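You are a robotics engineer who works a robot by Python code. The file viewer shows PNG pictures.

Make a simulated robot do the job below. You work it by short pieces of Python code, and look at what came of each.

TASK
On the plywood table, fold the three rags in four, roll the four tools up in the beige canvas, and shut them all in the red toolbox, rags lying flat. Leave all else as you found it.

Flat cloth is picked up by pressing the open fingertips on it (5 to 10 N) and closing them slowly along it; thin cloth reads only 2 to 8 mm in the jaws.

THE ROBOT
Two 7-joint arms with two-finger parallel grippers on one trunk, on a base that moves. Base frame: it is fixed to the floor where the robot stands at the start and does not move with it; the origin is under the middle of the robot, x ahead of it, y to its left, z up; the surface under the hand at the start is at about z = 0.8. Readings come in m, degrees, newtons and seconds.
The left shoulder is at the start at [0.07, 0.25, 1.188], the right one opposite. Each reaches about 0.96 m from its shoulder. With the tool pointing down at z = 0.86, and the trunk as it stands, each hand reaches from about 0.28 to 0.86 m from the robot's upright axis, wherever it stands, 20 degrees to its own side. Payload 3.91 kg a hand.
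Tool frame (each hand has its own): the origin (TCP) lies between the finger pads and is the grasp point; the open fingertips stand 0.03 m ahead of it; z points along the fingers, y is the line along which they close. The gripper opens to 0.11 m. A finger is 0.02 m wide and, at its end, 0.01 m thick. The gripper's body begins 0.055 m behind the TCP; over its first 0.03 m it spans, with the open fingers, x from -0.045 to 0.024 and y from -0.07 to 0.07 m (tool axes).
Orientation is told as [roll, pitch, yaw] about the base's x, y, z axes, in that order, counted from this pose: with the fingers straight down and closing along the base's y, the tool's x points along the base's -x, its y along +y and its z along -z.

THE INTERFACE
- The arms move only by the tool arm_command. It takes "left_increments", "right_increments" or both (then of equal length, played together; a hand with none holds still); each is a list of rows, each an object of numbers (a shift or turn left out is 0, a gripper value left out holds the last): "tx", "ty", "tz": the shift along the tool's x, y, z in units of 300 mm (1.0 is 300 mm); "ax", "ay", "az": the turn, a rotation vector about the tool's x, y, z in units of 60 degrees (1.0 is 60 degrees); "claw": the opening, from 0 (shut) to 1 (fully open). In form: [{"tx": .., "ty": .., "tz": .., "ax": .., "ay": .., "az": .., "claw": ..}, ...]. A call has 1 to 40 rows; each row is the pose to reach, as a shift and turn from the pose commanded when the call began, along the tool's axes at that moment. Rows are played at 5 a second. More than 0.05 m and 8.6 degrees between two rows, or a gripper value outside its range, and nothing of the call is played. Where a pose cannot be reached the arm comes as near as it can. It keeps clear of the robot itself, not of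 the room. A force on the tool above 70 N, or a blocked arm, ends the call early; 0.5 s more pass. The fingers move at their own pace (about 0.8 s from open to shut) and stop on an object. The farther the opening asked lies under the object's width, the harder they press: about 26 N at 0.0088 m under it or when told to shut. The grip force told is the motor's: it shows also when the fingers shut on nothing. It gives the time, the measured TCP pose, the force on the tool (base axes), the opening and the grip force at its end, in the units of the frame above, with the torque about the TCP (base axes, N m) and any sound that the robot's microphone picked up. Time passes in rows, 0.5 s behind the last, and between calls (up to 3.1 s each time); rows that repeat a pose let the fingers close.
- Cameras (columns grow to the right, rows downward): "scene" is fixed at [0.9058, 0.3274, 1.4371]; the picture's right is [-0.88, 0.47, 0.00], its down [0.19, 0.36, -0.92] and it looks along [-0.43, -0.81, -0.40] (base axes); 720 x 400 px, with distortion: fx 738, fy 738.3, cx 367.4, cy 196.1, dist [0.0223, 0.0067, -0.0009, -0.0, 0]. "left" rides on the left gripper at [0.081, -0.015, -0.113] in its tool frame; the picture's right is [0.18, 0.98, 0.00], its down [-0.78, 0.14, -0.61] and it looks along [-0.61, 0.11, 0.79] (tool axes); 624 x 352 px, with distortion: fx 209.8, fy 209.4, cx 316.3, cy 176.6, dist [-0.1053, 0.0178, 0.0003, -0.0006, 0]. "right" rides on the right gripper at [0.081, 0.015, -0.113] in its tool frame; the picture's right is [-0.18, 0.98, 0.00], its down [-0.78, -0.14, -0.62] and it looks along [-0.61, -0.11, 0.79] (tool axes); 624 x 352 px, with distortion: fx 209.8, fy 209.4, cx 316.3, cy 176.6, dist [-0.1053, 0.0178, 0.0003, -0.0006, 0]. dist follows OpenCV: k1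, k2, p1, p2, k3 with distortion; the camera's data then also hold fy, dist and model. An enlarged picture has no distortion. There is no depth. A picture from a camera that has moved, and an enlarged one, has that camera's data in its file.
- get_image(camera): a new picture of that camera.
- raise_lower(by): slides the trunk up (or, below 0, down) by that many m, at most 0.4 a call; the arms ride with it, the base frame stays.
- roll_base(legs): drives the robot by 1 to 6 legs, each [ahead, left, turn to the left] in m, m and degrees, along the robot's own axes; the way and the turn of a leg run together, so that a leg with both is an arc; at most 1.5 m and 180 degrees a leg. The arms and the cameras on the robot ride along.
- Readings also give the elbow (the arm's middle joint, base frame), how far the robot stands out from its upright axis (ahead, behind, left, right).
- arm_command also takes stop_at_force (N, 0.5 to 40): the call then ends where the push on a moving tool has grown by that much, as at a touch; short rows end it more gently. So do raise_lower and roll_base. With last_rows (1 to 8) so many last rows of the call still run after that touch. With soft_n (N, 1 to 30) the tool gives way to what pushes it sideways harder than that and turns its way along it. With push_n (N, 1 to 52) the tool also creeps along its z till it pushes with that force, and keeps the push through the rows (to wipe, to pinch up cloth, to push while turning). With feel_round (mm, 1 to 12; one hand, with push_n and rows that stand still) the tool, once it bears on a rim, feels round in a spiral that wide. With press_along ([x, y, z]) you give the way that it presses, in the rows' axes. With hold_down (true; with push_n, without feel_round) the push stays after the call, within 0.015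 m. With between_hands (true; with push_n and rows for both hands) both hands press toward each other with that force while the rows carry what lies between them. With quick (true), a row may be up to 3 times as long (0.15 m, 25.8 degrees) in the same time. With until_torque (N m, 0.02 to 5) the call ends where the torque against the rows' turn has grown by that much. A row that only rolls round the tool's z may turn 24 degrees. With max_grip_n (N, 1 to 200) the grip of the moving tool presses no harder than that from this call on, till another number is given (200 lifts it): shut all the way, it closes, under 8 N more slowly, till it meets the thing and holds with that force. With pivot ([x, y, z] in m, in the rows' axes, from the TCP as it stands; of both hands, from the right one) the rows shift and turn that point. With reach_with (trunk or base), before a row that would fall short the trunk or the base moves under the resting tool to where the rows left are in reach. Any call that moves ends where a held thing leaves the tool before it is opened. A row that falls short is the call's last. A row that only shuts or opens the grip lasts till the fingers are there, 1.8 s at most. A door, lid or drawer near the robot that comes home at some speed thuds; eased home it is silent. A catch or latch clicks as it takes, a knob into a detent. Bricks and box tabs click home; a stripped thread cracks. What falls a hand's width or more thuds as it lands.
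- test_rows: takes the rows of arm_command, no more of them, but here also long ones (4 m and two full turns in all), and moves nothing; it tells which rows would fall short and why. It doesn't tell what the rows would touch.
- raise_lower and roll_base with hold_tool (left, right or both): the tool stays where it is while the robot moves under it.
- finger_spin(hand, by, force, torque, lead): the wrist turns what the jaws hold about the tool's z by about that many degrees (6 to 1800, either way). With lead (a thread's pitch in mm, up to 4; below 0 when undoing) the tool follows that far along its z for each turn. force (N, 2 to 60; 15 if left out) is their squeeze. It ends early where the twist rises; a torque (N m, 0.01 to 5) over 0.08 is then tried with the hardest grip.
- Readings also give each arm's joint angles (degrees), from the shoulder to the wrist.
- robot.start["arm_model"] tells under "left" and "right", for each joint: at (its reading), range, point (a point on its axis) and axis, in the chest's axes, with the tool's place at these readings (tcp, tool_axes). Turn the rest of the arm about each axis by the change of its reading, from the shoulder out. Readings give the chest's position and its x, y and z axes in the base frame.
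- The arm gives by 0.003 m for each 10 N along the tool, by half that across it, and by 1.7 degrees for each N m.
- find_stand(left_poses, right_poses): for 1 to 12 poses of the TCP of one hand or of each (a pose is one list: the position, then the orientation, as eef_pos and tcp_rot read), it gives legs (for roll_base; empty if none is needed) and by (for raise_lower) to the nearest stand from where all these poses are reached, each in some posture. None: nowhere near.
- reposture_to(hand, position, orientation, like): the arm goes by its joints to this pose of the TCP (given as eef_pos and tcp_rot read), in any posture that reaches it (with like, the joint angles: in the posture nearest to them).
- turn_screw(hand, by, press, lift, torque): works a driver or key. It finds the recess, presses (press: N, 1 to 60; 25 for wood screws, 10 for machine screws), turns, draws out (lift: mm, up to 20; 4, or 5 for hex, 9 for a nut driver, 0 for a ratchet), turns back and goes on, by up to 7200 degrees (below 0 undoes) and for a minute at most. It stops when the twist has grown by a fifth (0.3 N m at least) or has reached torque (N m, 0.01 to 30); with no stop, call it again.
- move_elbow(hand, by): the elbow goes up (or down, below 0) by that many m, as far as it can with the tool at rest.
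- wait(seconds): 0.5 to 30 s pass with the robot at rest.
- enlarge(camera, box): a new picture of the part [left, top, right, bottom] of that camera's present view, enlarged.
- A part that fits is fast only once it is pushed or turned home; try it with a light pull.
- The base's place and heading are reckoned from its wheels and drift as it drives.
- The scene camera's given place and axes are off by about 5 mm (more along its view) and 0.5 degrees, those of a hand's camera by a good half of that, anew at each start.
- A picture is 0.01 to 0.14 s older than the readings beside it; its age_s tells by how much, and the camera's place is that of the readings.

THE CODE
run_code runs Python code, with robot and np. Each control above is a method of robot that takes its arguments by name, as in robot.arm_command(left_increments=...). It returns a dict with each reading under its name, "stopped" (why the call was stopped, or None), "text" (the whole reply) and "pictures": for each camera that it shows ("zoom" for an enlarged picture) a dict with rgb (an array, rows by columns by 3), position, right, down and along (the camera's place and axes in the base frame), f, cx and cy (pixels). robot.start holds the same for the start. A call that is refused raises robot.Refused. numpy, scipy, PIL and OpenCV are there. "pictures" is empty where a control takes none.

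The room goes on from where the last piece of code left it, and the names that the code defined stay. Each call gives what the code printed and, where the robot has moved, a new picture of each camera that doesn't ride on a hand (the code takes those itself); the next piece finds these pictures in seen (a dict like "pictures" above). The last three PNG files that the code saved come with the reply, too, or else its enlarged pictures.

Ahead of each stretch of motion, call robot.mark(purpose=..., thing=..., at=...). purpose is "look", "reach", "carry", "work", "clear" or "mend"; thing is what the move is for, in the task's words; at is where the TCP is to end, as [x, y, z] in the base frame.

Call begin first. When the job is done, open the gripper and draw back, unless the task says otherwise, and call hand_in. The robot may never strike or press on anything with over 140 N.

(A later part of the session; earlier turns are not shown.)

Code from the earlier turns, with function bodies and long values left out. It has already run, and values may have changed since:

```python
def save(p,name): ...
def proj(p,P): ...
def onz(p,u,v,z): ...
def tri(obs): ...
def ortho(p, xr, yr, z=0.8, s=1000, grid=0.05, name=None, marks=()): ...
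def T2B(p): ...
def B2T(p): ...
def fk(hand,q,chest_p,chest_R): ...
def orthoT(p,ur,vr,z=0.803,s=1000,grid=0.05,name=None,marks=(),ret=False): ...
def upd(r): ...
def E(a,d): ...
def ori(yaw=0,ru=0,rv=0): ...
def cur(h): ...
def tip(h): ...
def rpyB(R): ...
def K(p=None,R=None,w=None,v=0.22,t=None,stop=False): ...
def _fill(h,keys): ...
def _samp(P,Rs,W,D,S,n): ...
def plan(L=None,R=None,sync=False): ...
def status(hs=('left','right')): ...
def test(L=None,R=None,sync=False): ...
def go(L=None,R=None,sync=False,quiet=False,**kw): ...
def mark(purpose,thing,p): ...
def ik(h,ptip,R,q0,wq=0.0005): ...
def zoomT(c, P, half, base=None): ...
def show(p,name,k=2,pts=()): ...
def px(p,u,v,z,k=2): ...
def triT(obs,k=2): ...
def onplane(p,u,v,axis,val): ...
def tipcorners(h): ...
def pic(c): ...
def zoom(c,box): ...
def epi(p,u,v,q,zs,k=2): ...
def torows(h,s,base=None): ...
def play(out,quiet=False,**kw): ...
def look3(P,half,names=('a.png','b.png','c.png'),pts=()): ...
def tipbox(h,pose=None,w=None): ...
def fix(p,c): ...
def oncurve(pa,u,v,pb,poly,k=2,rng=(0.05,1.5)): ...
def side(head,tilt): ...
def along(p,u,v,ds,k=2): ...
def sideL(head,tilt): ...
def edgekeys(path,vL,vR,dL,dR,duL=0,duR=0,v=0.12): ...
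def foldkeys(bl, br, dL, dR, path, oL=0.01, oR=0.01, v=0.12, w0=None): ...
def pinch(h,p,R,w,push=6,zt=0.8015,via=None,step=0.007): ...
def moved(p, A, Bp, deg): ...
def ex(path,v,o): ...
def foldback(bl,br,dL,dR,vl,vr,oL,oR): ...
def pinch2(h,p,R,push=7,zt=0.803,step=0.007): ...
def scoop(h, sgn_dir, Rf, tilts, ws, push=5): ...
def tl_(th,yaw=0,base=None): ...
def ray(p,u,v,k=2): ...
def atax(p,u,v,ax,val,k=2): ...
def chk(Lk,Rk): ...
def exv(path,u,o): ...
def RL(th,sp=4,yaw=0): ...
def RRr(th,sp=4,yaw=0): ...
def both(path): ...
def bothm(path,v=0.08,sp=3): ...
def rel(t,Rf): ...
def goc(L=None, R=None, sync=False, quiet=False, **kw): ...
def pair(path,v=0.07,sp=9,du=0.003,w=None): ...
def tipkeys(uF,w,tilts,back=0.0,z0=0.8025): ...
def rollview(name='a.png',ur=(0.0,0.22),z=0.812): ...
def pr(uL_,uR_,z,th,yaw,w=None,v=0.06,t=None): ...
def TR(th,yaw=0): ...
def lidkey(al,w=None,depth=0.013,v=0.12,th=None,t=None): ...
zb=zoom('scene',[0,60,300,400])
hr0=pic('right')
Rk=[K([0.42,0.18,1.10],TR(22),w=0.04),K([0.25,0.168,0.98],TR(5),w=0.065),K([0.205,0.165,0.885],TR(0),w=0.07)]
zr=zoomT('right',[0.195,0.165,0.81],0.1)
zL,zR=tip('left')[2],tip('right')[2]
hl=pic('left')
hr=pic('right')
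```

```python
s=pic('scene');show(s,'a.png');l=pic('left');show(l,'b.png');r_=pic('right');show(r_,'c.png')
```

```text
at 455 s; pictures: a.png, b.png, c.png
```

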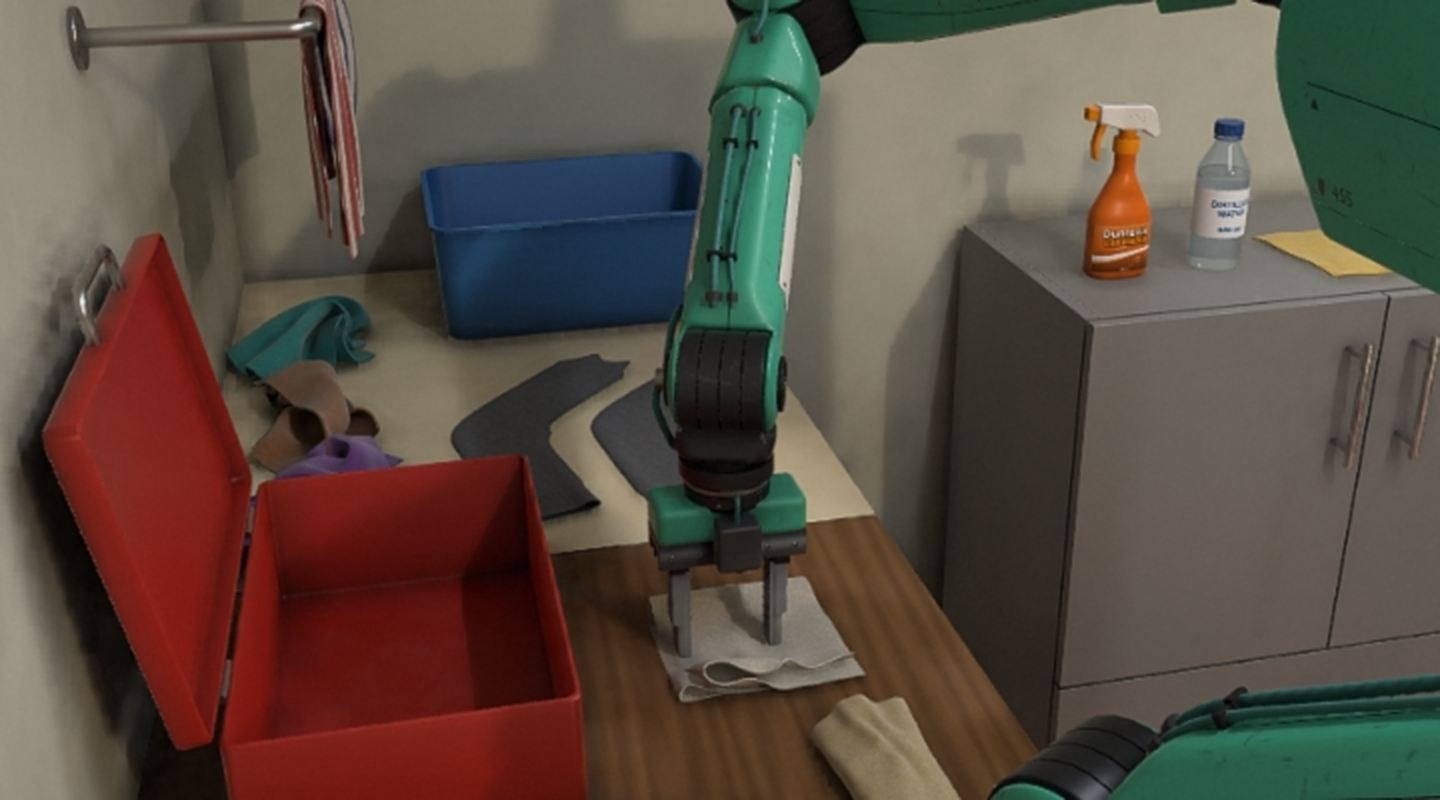

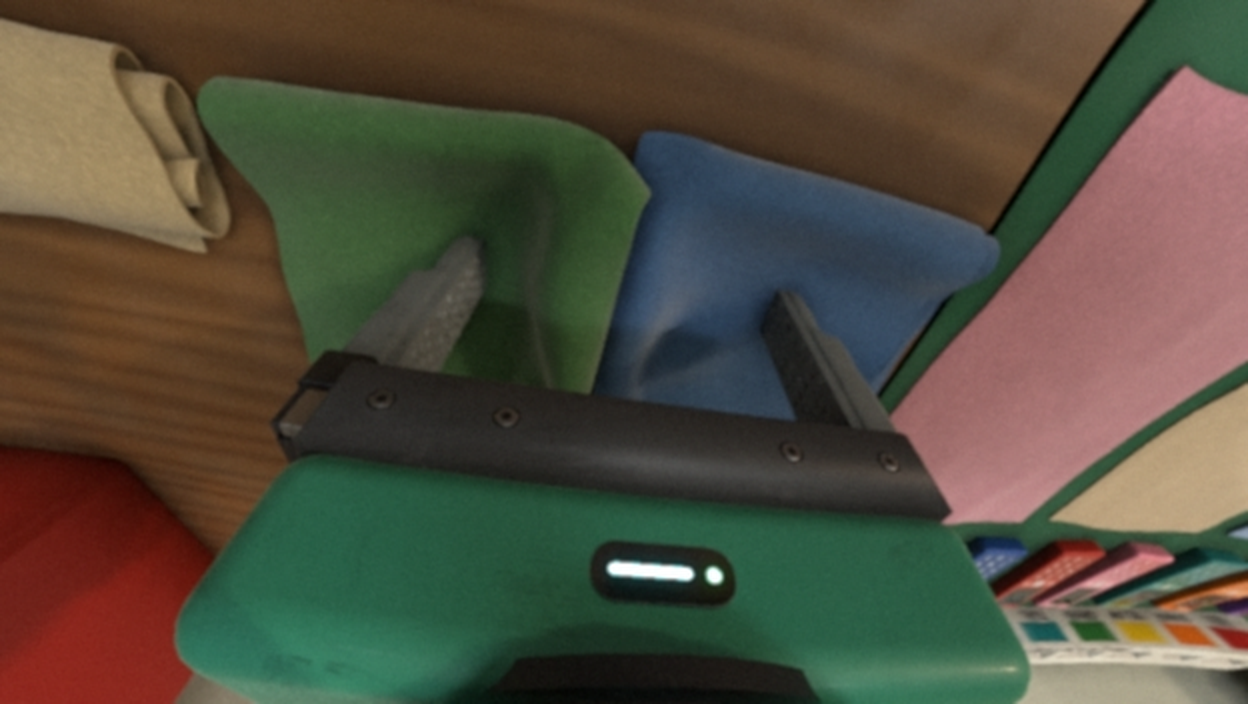

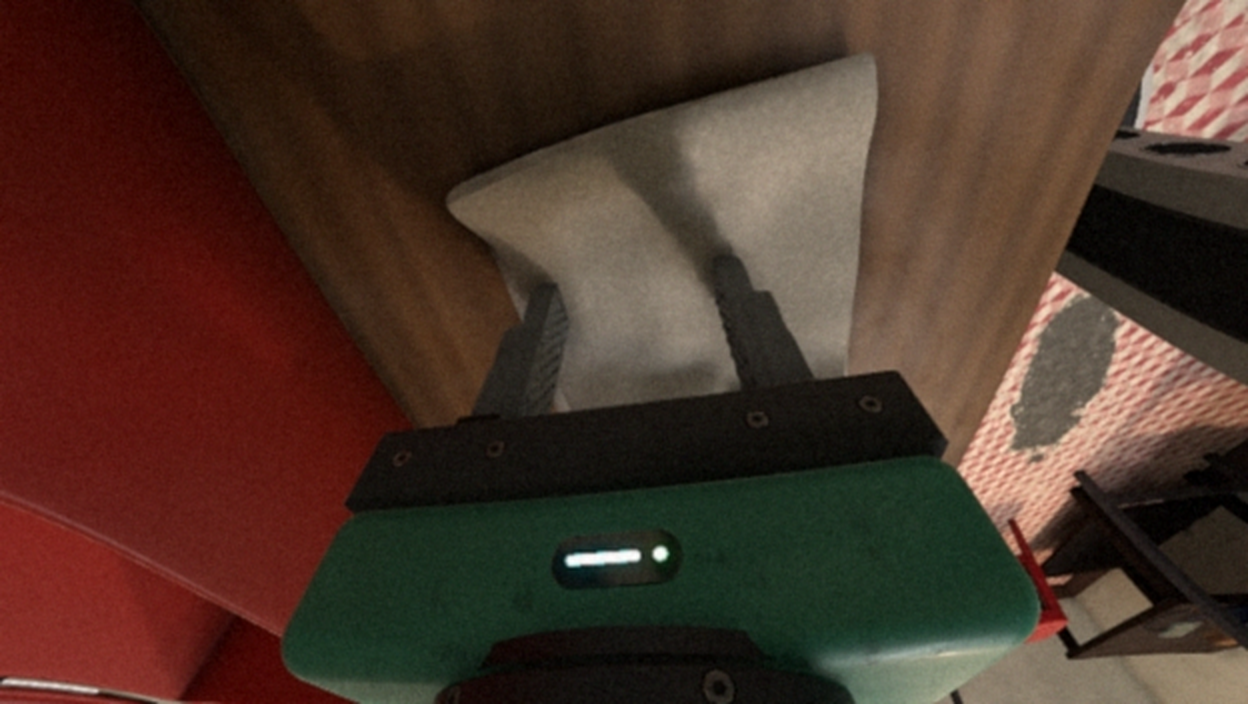

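```python
mark('work','rags',[0.012,0.658,0.803])
zL=tip('left')[2];zR=tip('right')[2]
r=go(L=[K([0.012,0.658,zL],v=0.1)],R=[K([0.048,0.166,zR],v=0.1)],sync=True,push_n=8)
s=pic('scene');show(s,'a.png');l=pic('left');show(l,'b.png');r_=pic('right');show(r_,'c.png')
```

```text
t 457.3 rows 9
left tip [0.0113 0.658  0.805 ] z [ 0.   -0.01 -1.  ] x [-1.   -0.01 -0.  ] w 0.109 g 0.1 F [2.8 0.  8.5] q [63.9, 64.0, -113.2, 121.3, 51.2, -58.3, 71.6]
right tip [0.0474 0.1657 0.8027] z [ 0.01 -0.   -1.  ] x [ 0. -1.  0.] w 0.0592 g 0.1 F [ 2.5 -0.6  9.5] q [73.5, 40.4, -121.8, 115.9, 55.4, -60.0, -1.7]
at 458 s; pictures: scene, a.png, b.png, c.png
```

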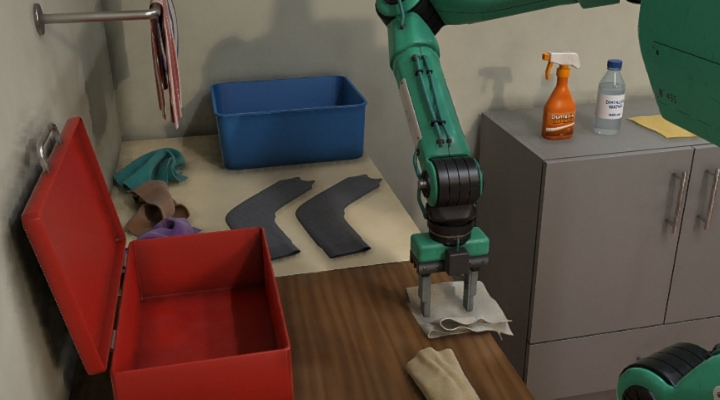

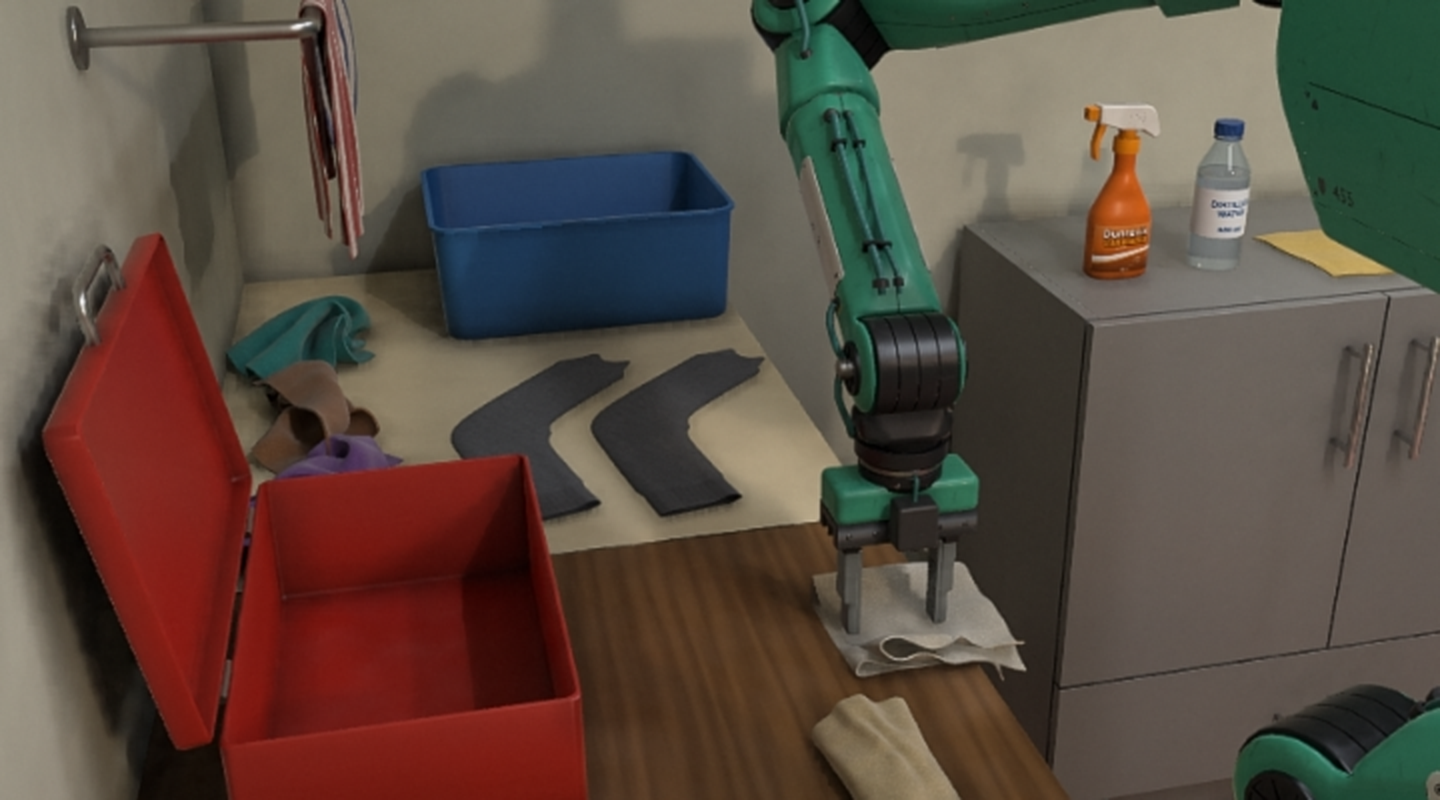

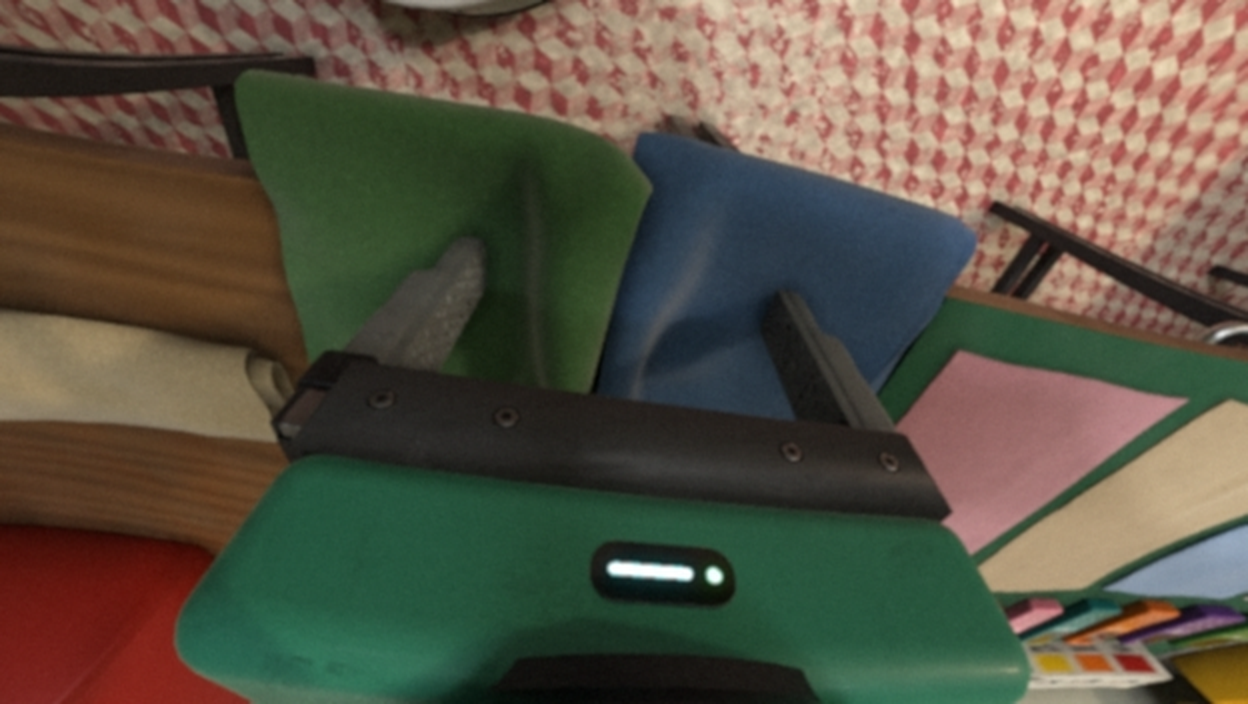

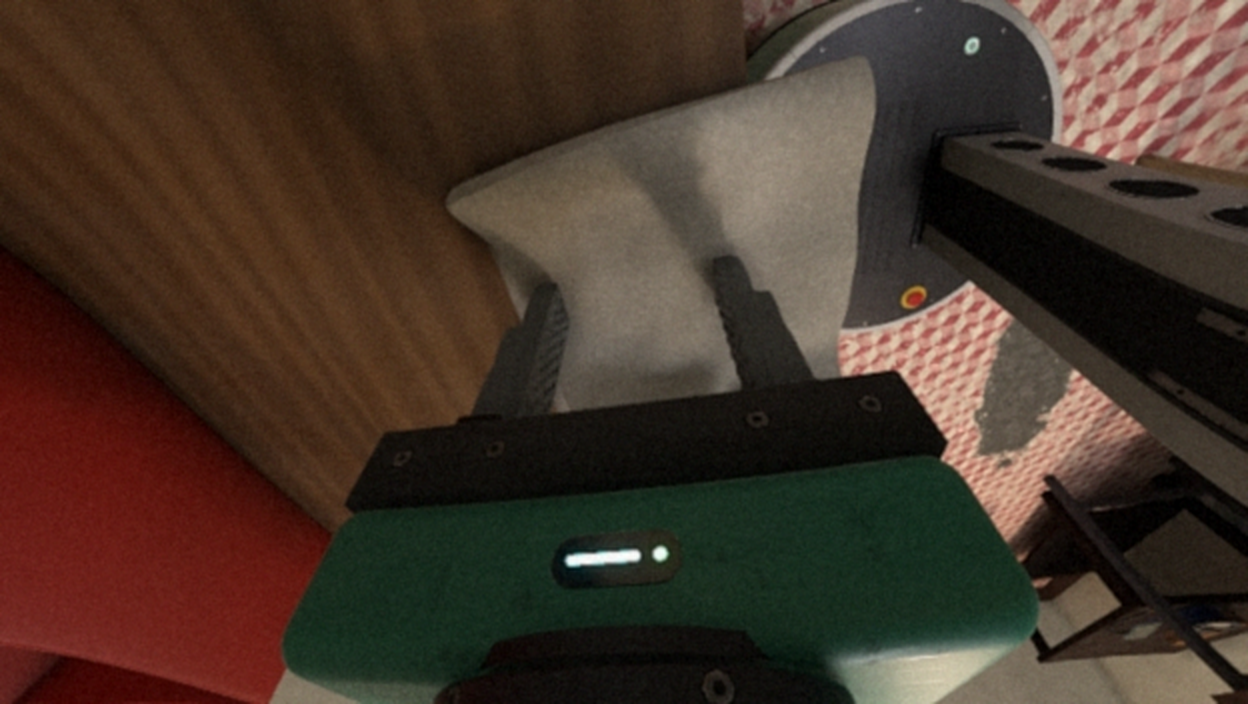

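```python
for q in [(250,72),(410,92),(570,120),(648,188),(650,133),(810,178),(970,235)]: print('L',q,px(l,*q,0.815).round(3))
for q in [(100,145),(240,172),(980,295)]: print('edge',px(l,*q,0.7995).round(3))
for q in [(872,60),(860,200),(840,360),(450,200)]: print('R',q,px(r_,*q,0.806).round(3))
print('edge',px(r_,745,20,0.7995).round(3))
vG=0.595;vY=0.165
Lk=[K([0.011,0.655,0.85],ori(-5),w=0.10,v=0.15),K([-0.012,0.625,0.872],E('y',-12)@ori(-50),w=0.07),K([-0.032,vG+0.003,0.865],tl_(28,5),w=0.05),K([-0.056,vG,0.83],tl_(54)),K([-0.062,vG,0.80],tl_(66),w=0.05)]
Rk=[K([0.045,0.165,0.845],TR(2),v=0.15),K([0.012,vY,0.868],TR(14),w=0.05),K([-0.020,vY,0.862],TR(30)),K([-0.044,vY,0.83],TR(54)),K([-0.050,vY,0.80],TR(66),w=0.05)]
test(L=Lk,R=Rk,sync=True)
```

```text
L (250, 72) [-0.045  0.534  0.815]
L (410, 92) [-0.046  0.583  0.815]
L (570, 120) [-0.045  0.629  0.815]
L (648, 188) [-0.03   0.655  0.815]
L (650, 133) [-0.046  0.653  0.815]
L (810, 178) [-0.044  0.704  0.815]
L (970, 235) [-0.04   0.768  0.815]
edge [-0.011  0.453  0.799]
edge [-0.008  0.506  0.799]
edge [-0.014  0.805  0.799]
R (872, 60) [-0.032  0.098  0.806]
R (860, 200) [-0.033  0.14   0.806]
R (840, 360) [-0.034  0.211  0.806]
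R (450, 200) [0.104 0.117 0.806]
edge [0.003 0.083 0.799]
22 rows: every row is in reach
at 458 s; pictures: scene
```

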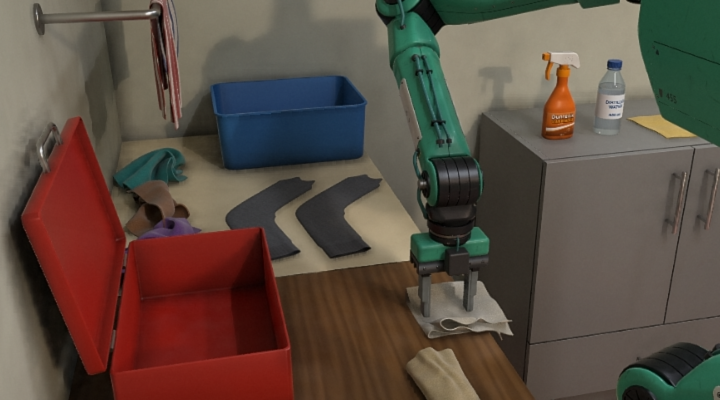

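```python
mark('reach','green rag and grey rag',[-0.062,vG,0.80])
r=go(L=Lk,R=Rk,sync=True)
s=zoom('scene',[360,230,600,400]);show(s,'a.png');l=pic('left');show(l,'b.png');r_=pic('right');show(r_,'c.png')
```

```text
t 462.6 rows 22
left tip [-0.0646  0.5969  0.7962] z [ 0.91  0.   -0.41] x [0.01 1.   0.02] w 0.05 g 0.0 F [ 0.8 -1.2 -0.1] q [25.2, 51.3, -119.2, 117.9, -59.2, -93.1, 31.1]
right tip [-0.0524  0.1647  0.7978] z [ 0.91 -0.   -0.41] x [-0. -1.  0.] w 0.0525 g 0.1 F [-0.4 -0.8  0.6] q [27.5, 42.3, -119.2, 117.3, -53.8, -96.9, 27.0]
at 463 s; pictures: scene, a.png, b.png, c.png
```

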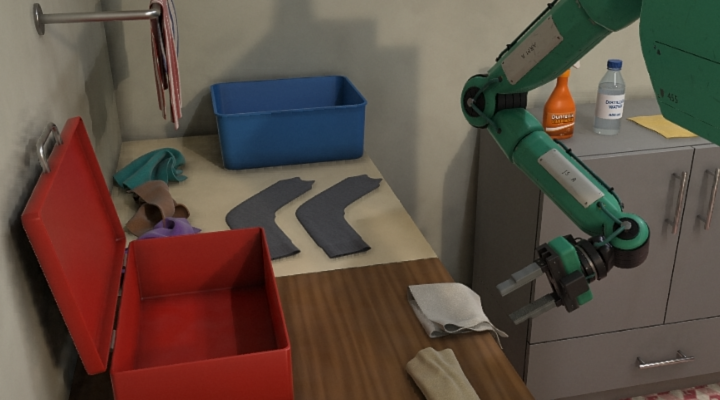

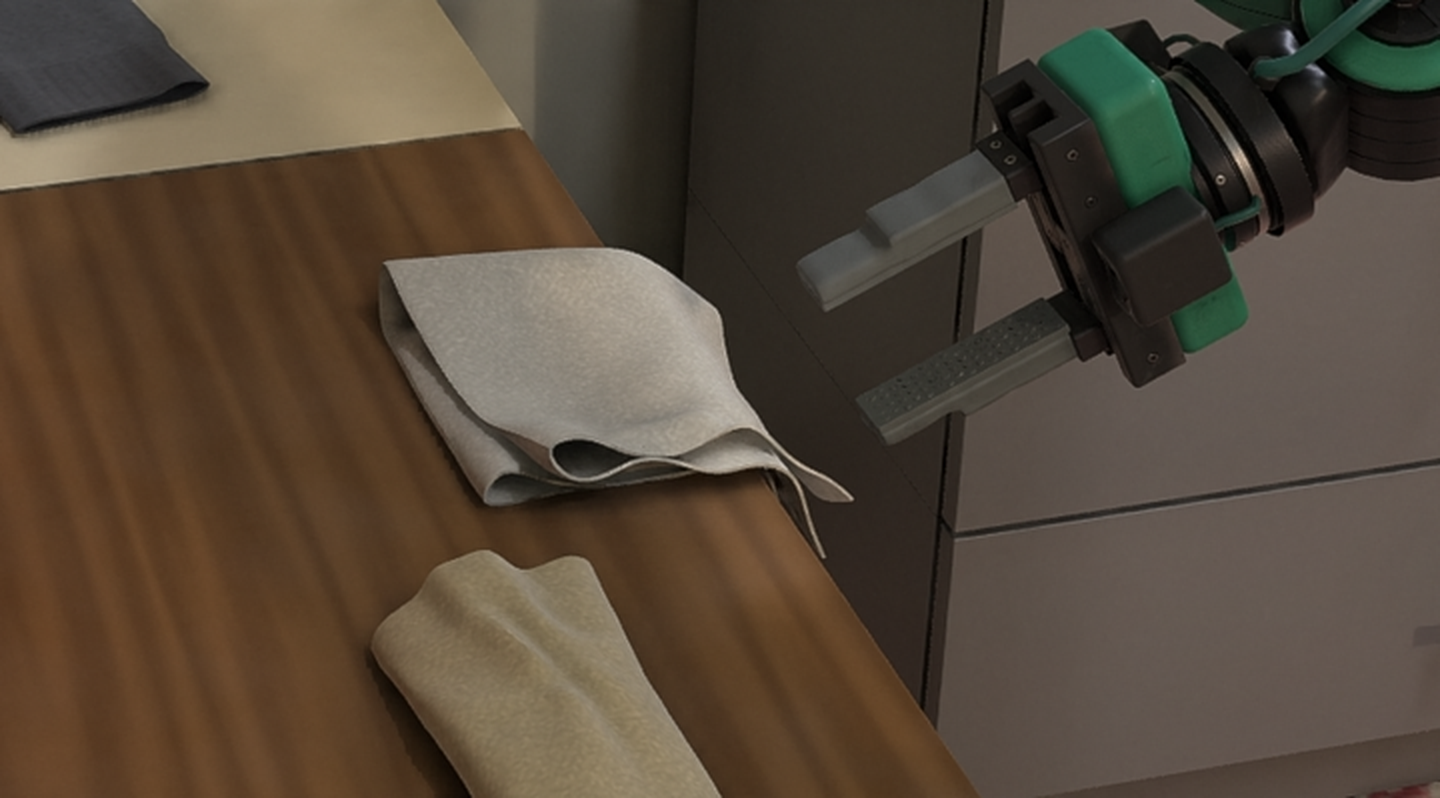

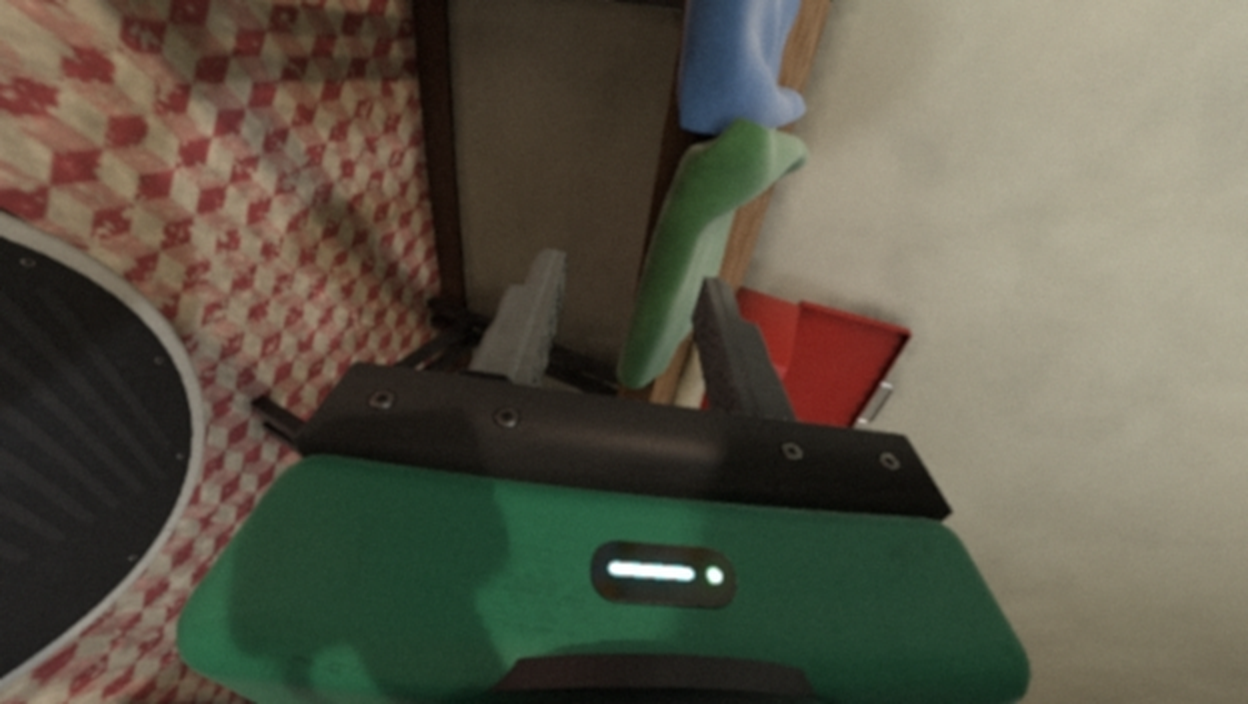

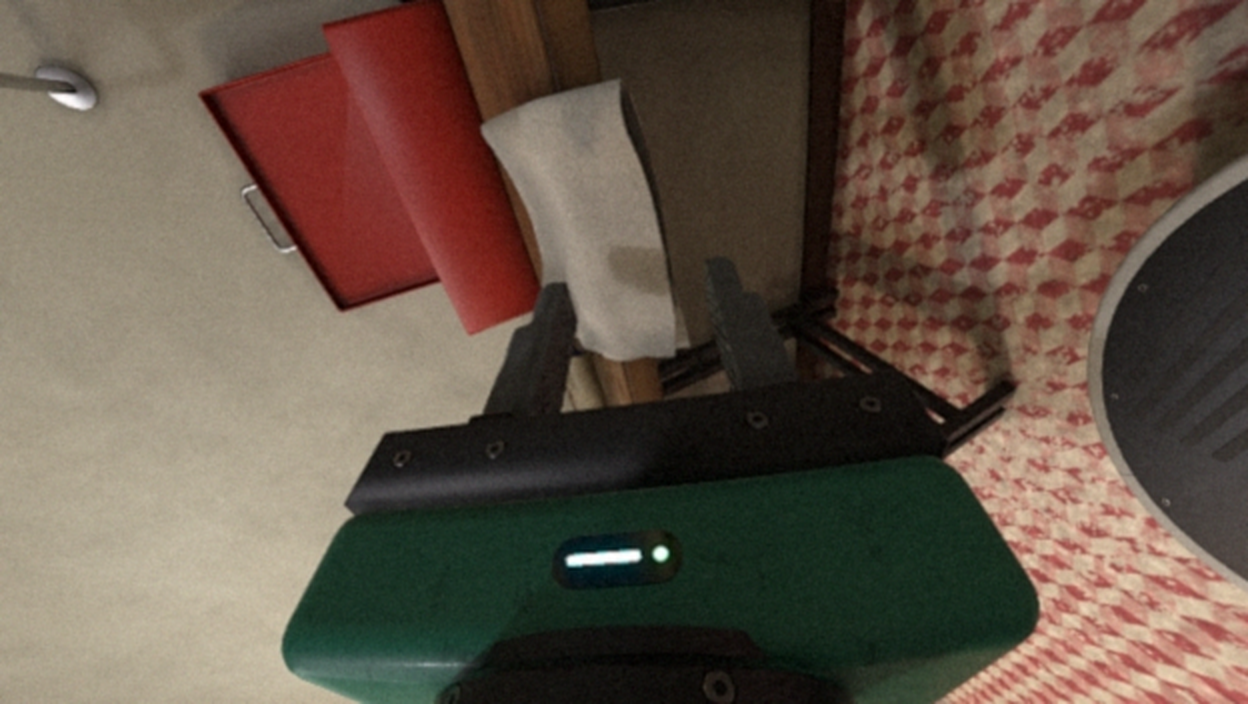

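```python
s=zoom('scene',[450,285,550,365]);show(s,'a.png')
z1=zoom('right',[260,25,400,200]);show(z1,'b.png')
z2=zoom('left',[290,40,420,210]);show(z2,'c.png')
print(s['rgb'].shape,z1['rgb'].shape,z2['rgb'].shape)
```

```text
(399, 720, 3) (350, 624, 3) (350, 624, 3)
at 463 s; pictures: a.png, b.png, c.png
```

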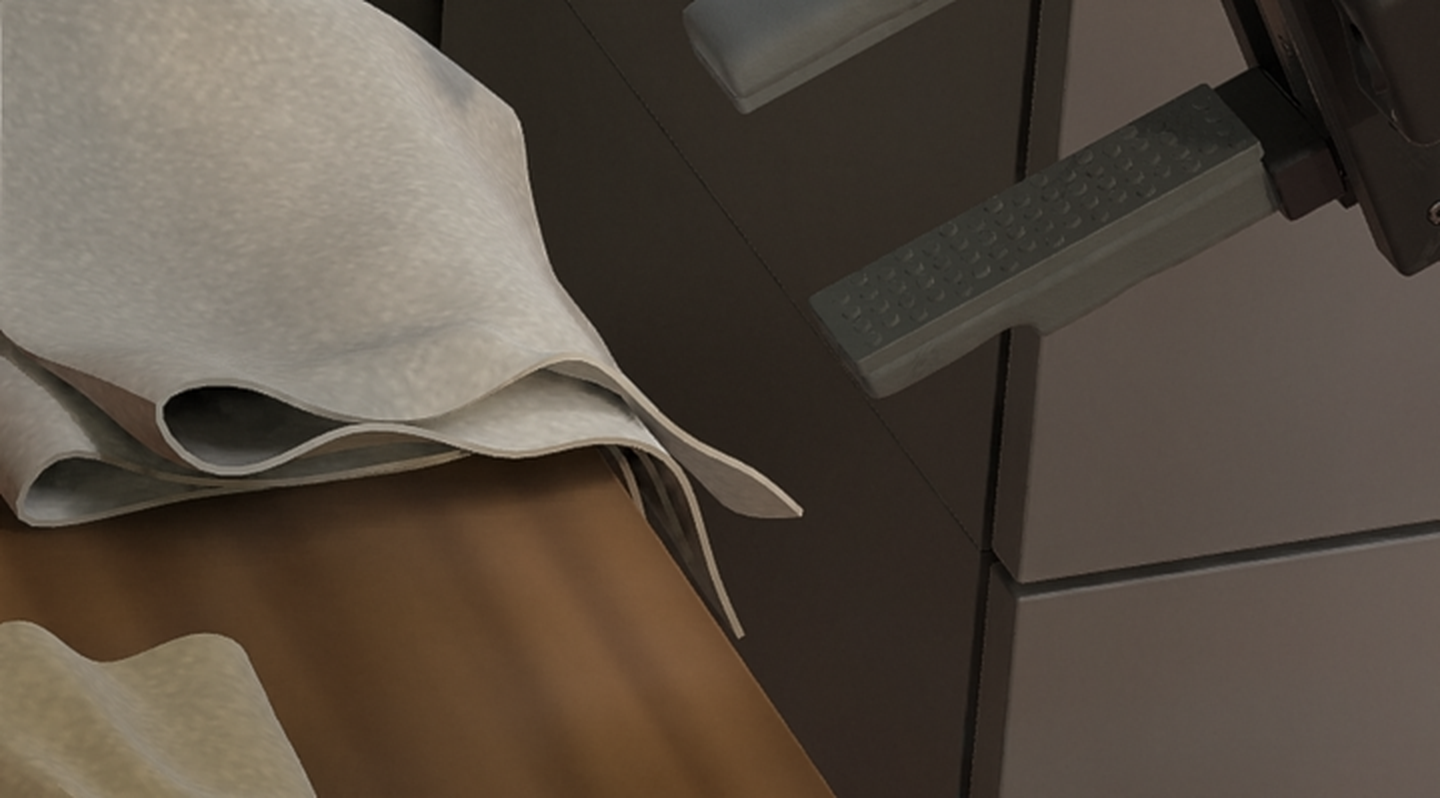

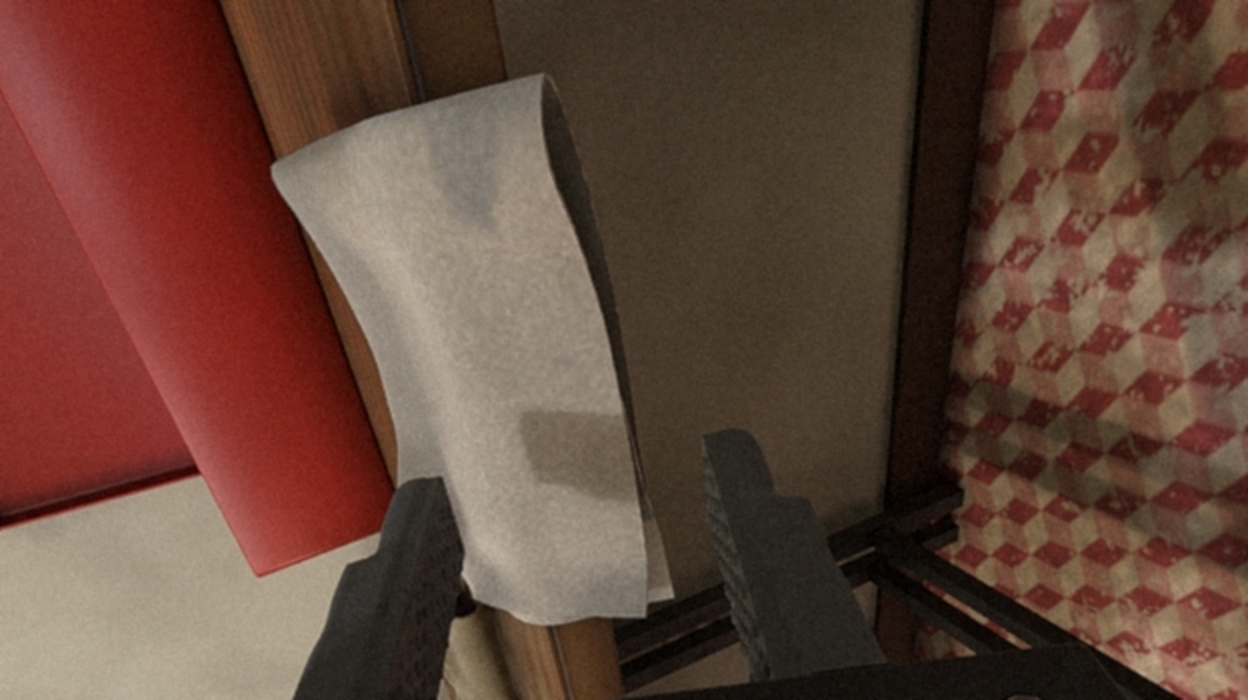

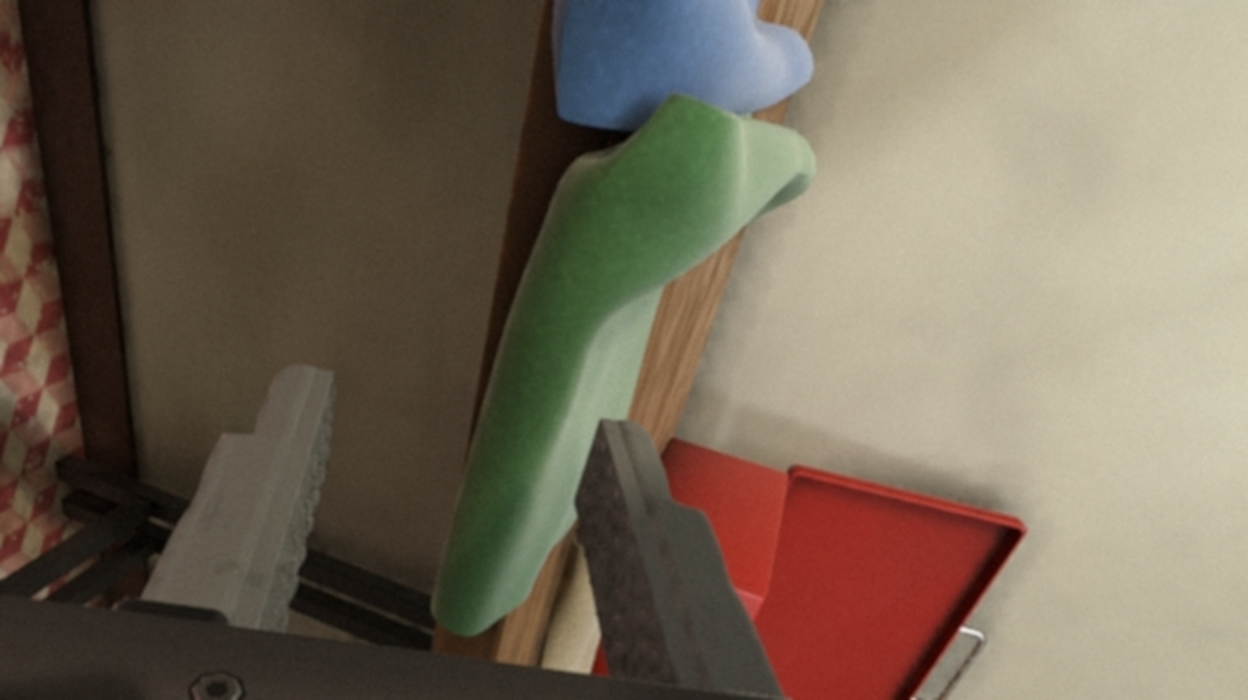

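```python
print('top corner',triT([(s,802,513),(z1,647,617)]))
print('2nd corner',triT([(s,741,636),(z1,673,598)]))
for q in [(545,75),(552,170),(600,300),(622,400),(640,510)]:
    print('top edge',q,[atax(z1,*q,0,u) for u in(-0.02,-0.03)])
for q in [(560,85),(580,160),(600,250),(620,340),(635,430),(652,515)]:
    print('low edge',q,[atax(z1,*q,0,u) for u in(-0.005,-0.012,-0.02)])
print('table top edge',atax(z1,400,40,2,0.7995),atax(z1,553,650,2,0.7995),'under',atax(z1,500,40,0,0.002),atax(z1,615,650,0,0.002))
for q in [(612,450),(640,500),(625,448),(690,530),(640,445),(690,490)]:
    print('scene',q,[atax(s,*q,1,v) for v in(0.215,0.23)])
print('scene edge',atax(s,700,590,2,0.7995),atax(s,830,790,2,0.7995))
print(B2T(z1['position']))
```

```text
top corner (array([-0.0379,  0.2194,  0.7795]), [[-10.6, -6.7], [5.1, 4.7]])
2nd corner (array([-0.0251,  0.2282,  0.7647]), [[-11.3, -7.1], [5.0, 4.6]])
top edge (545, 75) [array([-0.02  ,  0.0942,  0.7784]), array([-0.03  ,  0.0936,  0.7825])]
top edge (552, 170) [array([-0.02  ,  0.11  ,  0.7802]), array([-0.03  ,  0.1084,  0.7842])]
top edge (600, 300) [array([-0.02  ,  0.1377,  0.774 ]), array([-0.03  ,  0.1345,  0.7784])]
top edge (622, 400) [array([-0.02  ,  0.1624,  0.7722]), array([-0.03  ,  0.1577,  0.7767])]
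top edge (640, 510) [array([-0.02  ,  0.1943,  0.7716]), array([-0.03  ,  0.1877,  0.7761])]
low edge (560, 85) [array([-0.005 ,  0.0974,  0.7692]), array([-0.012 ,  0.0969,  0.7722]), array([-0.02  ,  0.0963,  0.7756])]
low edge (580, 160) [array([-0.005 ,  0.1119,  0.7672]), array([-0.012 ,  0.1109,  0.7703]), array([-0.02  ,  0.1096,  0.7738])]
low edge (600, 250) [array([-0.005 ,  0.1314,  0.7656]), array([-0.012 ,  0.1295,  0.7687]), array([-0.02  ,  0.1275,  0.7723])]
low edge (620, 340) [array([-0.005 ,  0.1537,  0.7637]), array([-0.012 ,  0.151 ,  0.7669]), array([-0.02  ,  0.148 ,  0.7705])]
low edge (635, 430) [array([-0.005 ,  0.1791,  0.7629]), array([-0.012 ,  0.1755,  0.7662]), array([-0.02  ,  0.1713,  0.7698])]
low edge (652, 515) [array([-0.005 ,  0.2075,  0.7612]), array([-0.012 ,  0.2027,  0.7645]), array([-0.02  ,  0.1973,  0.7683])]
table top edge [-0.0008  0.0841  0.7995] [0.0008 0.2455 0.7995] under [0.002  0.0878 0.778 ] [0.002  0.2577 0.7782]
scene (612, 450) [array([-0.011 ,  0.215 ,  0.7897]), array([-0.0044,  0.23  ,  0.8005])]
scene (640, 500) [array([-0.0163,  0.215 ,  0.7797]), array([-0.0096,  0.23  ,  0.7907])]
scene (625, 448) [array([-0.0131,  0.215 ,  0.7898]), array([-0.0065,  0.23  ,  0.8006])]
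scene (690, 530) [array([-0.0251,  0.215 ,  0.7728]), array([-0.0183,  0.23  ,  0.7839])]
scene (640, 445) [array([-0.0156,  0.215 ,  0.79  ]), array([-0.0089,  0.23  ,  0.8008])]
scene (690, 490) [array([-0.0245,  0.215 ,  0.7803]), array([-0.0178,  0.23  ,  0.7913])]
scene edge [-0.0044  0.266   0.7995] [-0.0041  0.316   0.7995]
[-0.1874  0.0838  0.8471]
at 463 s; pictures: none, as the robot has not moved
```

```python
print(B2T(z2['position']))
for q in [(560,180),(520,290),(490,380),(460,490),(435,600)]: print('low',q,[atax(z2,*q,0,u) for u in(-0.042,-0.032)])
for q in [(735,230),(680,275),(610,320),(585,370),(560,450),(530,520)]: print('top',q,[atax(z2,*q,0,u) for u in(-0.03,-0.02)])
for q in [(660,300),(635,390),(580,510)]: print('back',q,[atax(z2,*q,0,u) for u in(0.04,0.08)])
print('under',atax(z2,500,270,0,-0.008),atax(z2,520,150,0,-0.008))
```

```text
[-0.2022  0.6766  0.8411]
low (560, 180) [array([-0.042 ,  0.6444,  0.796 ]), array([-0.032 ,  0.6424,  0.7932])]
low (520, 290) [array([-0.042 ,  0.6225,  0.7927]), array([-0.032 ,  0.6191,  0.7897])]
low (490, 380) [array([-0.042 ,  0.6015,  0.7902]), array([-0.032 ,  0.5968,  0.787 ])]
low (460, 490) [array([-0.042 ,  0.5715,  0.7881]), array([-0.032 ,  0.5649,  0.7848])]
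low (435, 600) [array([-0.042 ,  0.5352,  0.787 ]), array([-0.032 ,  0.5264,  0.7836])]
top (735, 230) [array([-0.03  ,  0.6417,  0.8289]), array([-0.02  ,  0.6397,  0.8282])]
top (680, 275) [array([-0.03  ,  0.6309,  0.8216]), array([-0.02  ,  0.6283,  0.8204])]
top (610, 320) [array([-0.03  ,  0.6181,  0.8103]), array([-0.02  ,  0.6147,  0.8085])]
top (585, 370) [array([-0.03  ,  0.6057,  0.8079]), array([-0.02  ,  0.6015,  0.806 ])]
top (560, 450) [array([-0.03  ,  0.5846,  0.8072]), array([-0.02  ,  0.5793,  0.8052])]
top (530, 520) [array([-0.03  ,  0.5627,  0.8044]), array([-0.02  ,  0.5561,  0.8023])]
back (660, 300) [array([0.04  , 0.6042, 0.8103]), array([0.08  , 0.5922, 0.8053])]
back (635, 390) [array([0.04  , 0.5758, 0.8114]), array([0.08  , 0.5591, 0.8065])]
back (580, 510) [array([0.04  , 0.5278, 0.8058]), array([0.08  , 0.5032, 0.8   ])]
under [-0.008   0.6143  0.7763] [-0.008   0.6414  0.7756]
at 463 s; pictures: none, as the robot has not moved
```

```python
mark('reach','green rag',[-0.0055,vG,0.797])
Lk=[K([-0.036,vG,0.795],tl_(68),w=0.05,v=0.06),K([-0.006,vG,0.796],tl_(68),v=0.04)]
Rk=[K([-0.046,vY,0.83],TR(54)),K([-0.020,vY,0.862],TR(30)),K([0.018,vY,0.866],TR(12),w=0.05),K([0.05,vY,0.838],TR(0),v=0.15)]
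go(L=Lk,R=Rk)
z2=zoom('left',[230,60,430,220]);show(z2,'b.png',pts=[(-0.008,vG,0.7995),(-0.008,vG,0.7775)])
s=zoom('scene',[360,230,600,400]);show(s,'a.png')
```

```text
t 465.3 rows 11
left tip [-0.0056  0.5951  0.7962] z [ 0.92  0.   -0.38] x [-0.  1.  0.] w 0.05 g 0.0 F [ 0.9 -1.3  0. ] q [29.0, 51.1, -115.2, 115.8, -55.4, -88.1, 31.7]
right tip [0.0509 0.1647 0.8373] z [-0.  0. -1.] x [ 0. -1. -0.] w 0.0525 g 0.2 F [ 0.1 -0.2  0.2] q [56.7, 46.9, -96.0, 119.0, 54.5, -75.7, -12.6]
at 465 s; pictures: scene, b.png, a.png
```

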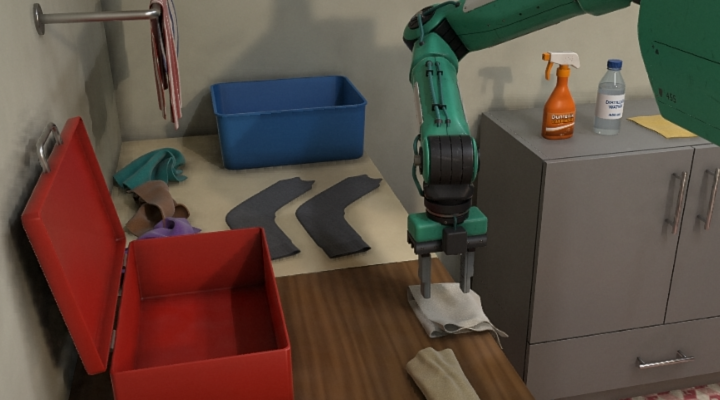

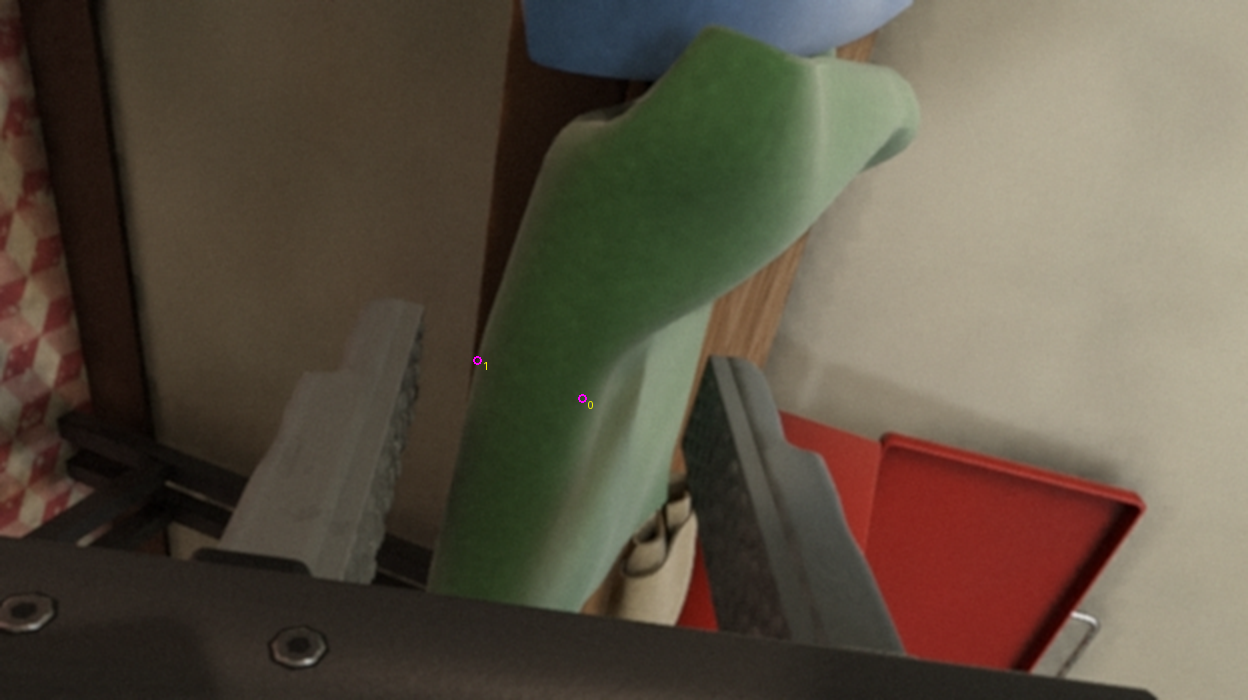

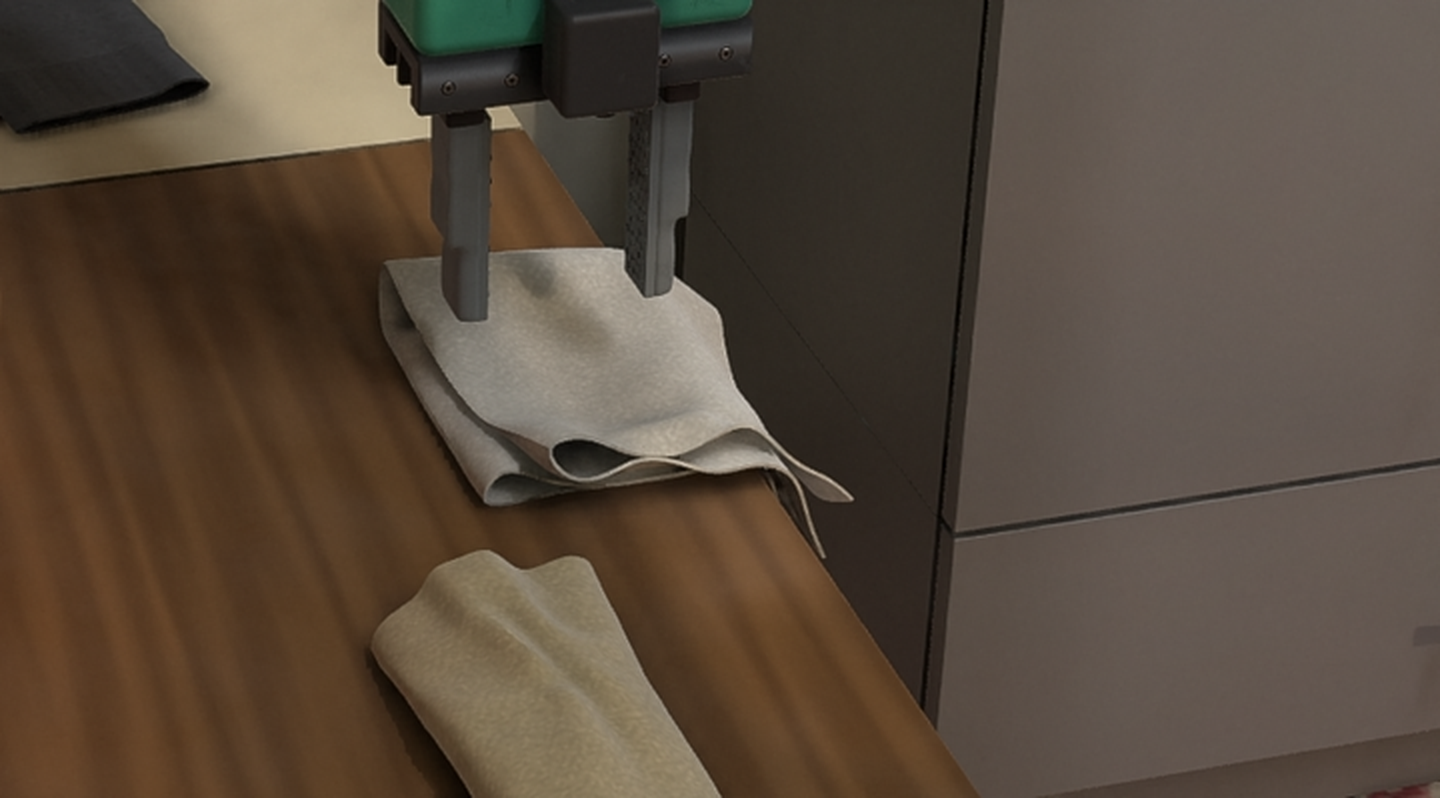

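```python
r=go(L=[K([-0.007,vG,0.8255],tl_(68),w=0.04,v=0.03)],stop_at_force=6)
if not r['stopped']:
    go(L=[K([0.001,vG,0.828],v=0.05),K([-0.002,vG,0.820],tl_(67),w=0.02,t=0.4),K([-0.004,vG,0.814],tl_(66),w=0.0,t=0.4),K([-0.004,vG,0.8145],w=0.0,t=0.4)])
z2=zoom('left',[230,60,430,220]);show(z2,'b.png')
```

```text
t 467.0 rows 7
left tip [-0.0074  0.5948  0.8244] z [ 0.93  0.   -0.38] x [-0.  1.  0.] w 0.042 g 0.1 F [ 0.7 -1.5  0.1] q [30.6, 53.1, -116.1, 120.8, -55.5, -89.6, 29.3]
t 468.7 rows 8
left tip [-0.004   0.5952  0.8152] z [ 0.91 -0.   -0.4 ] x [-0.    1.   -0.01] w 0.0035 g 25.9 F [ 0.7 -1.4  0. ] q [30.6, 53.1, -115.3, 120.0, -53.7, -87.5, 30.1]
at 469 s; pictures: scene, b.png
```

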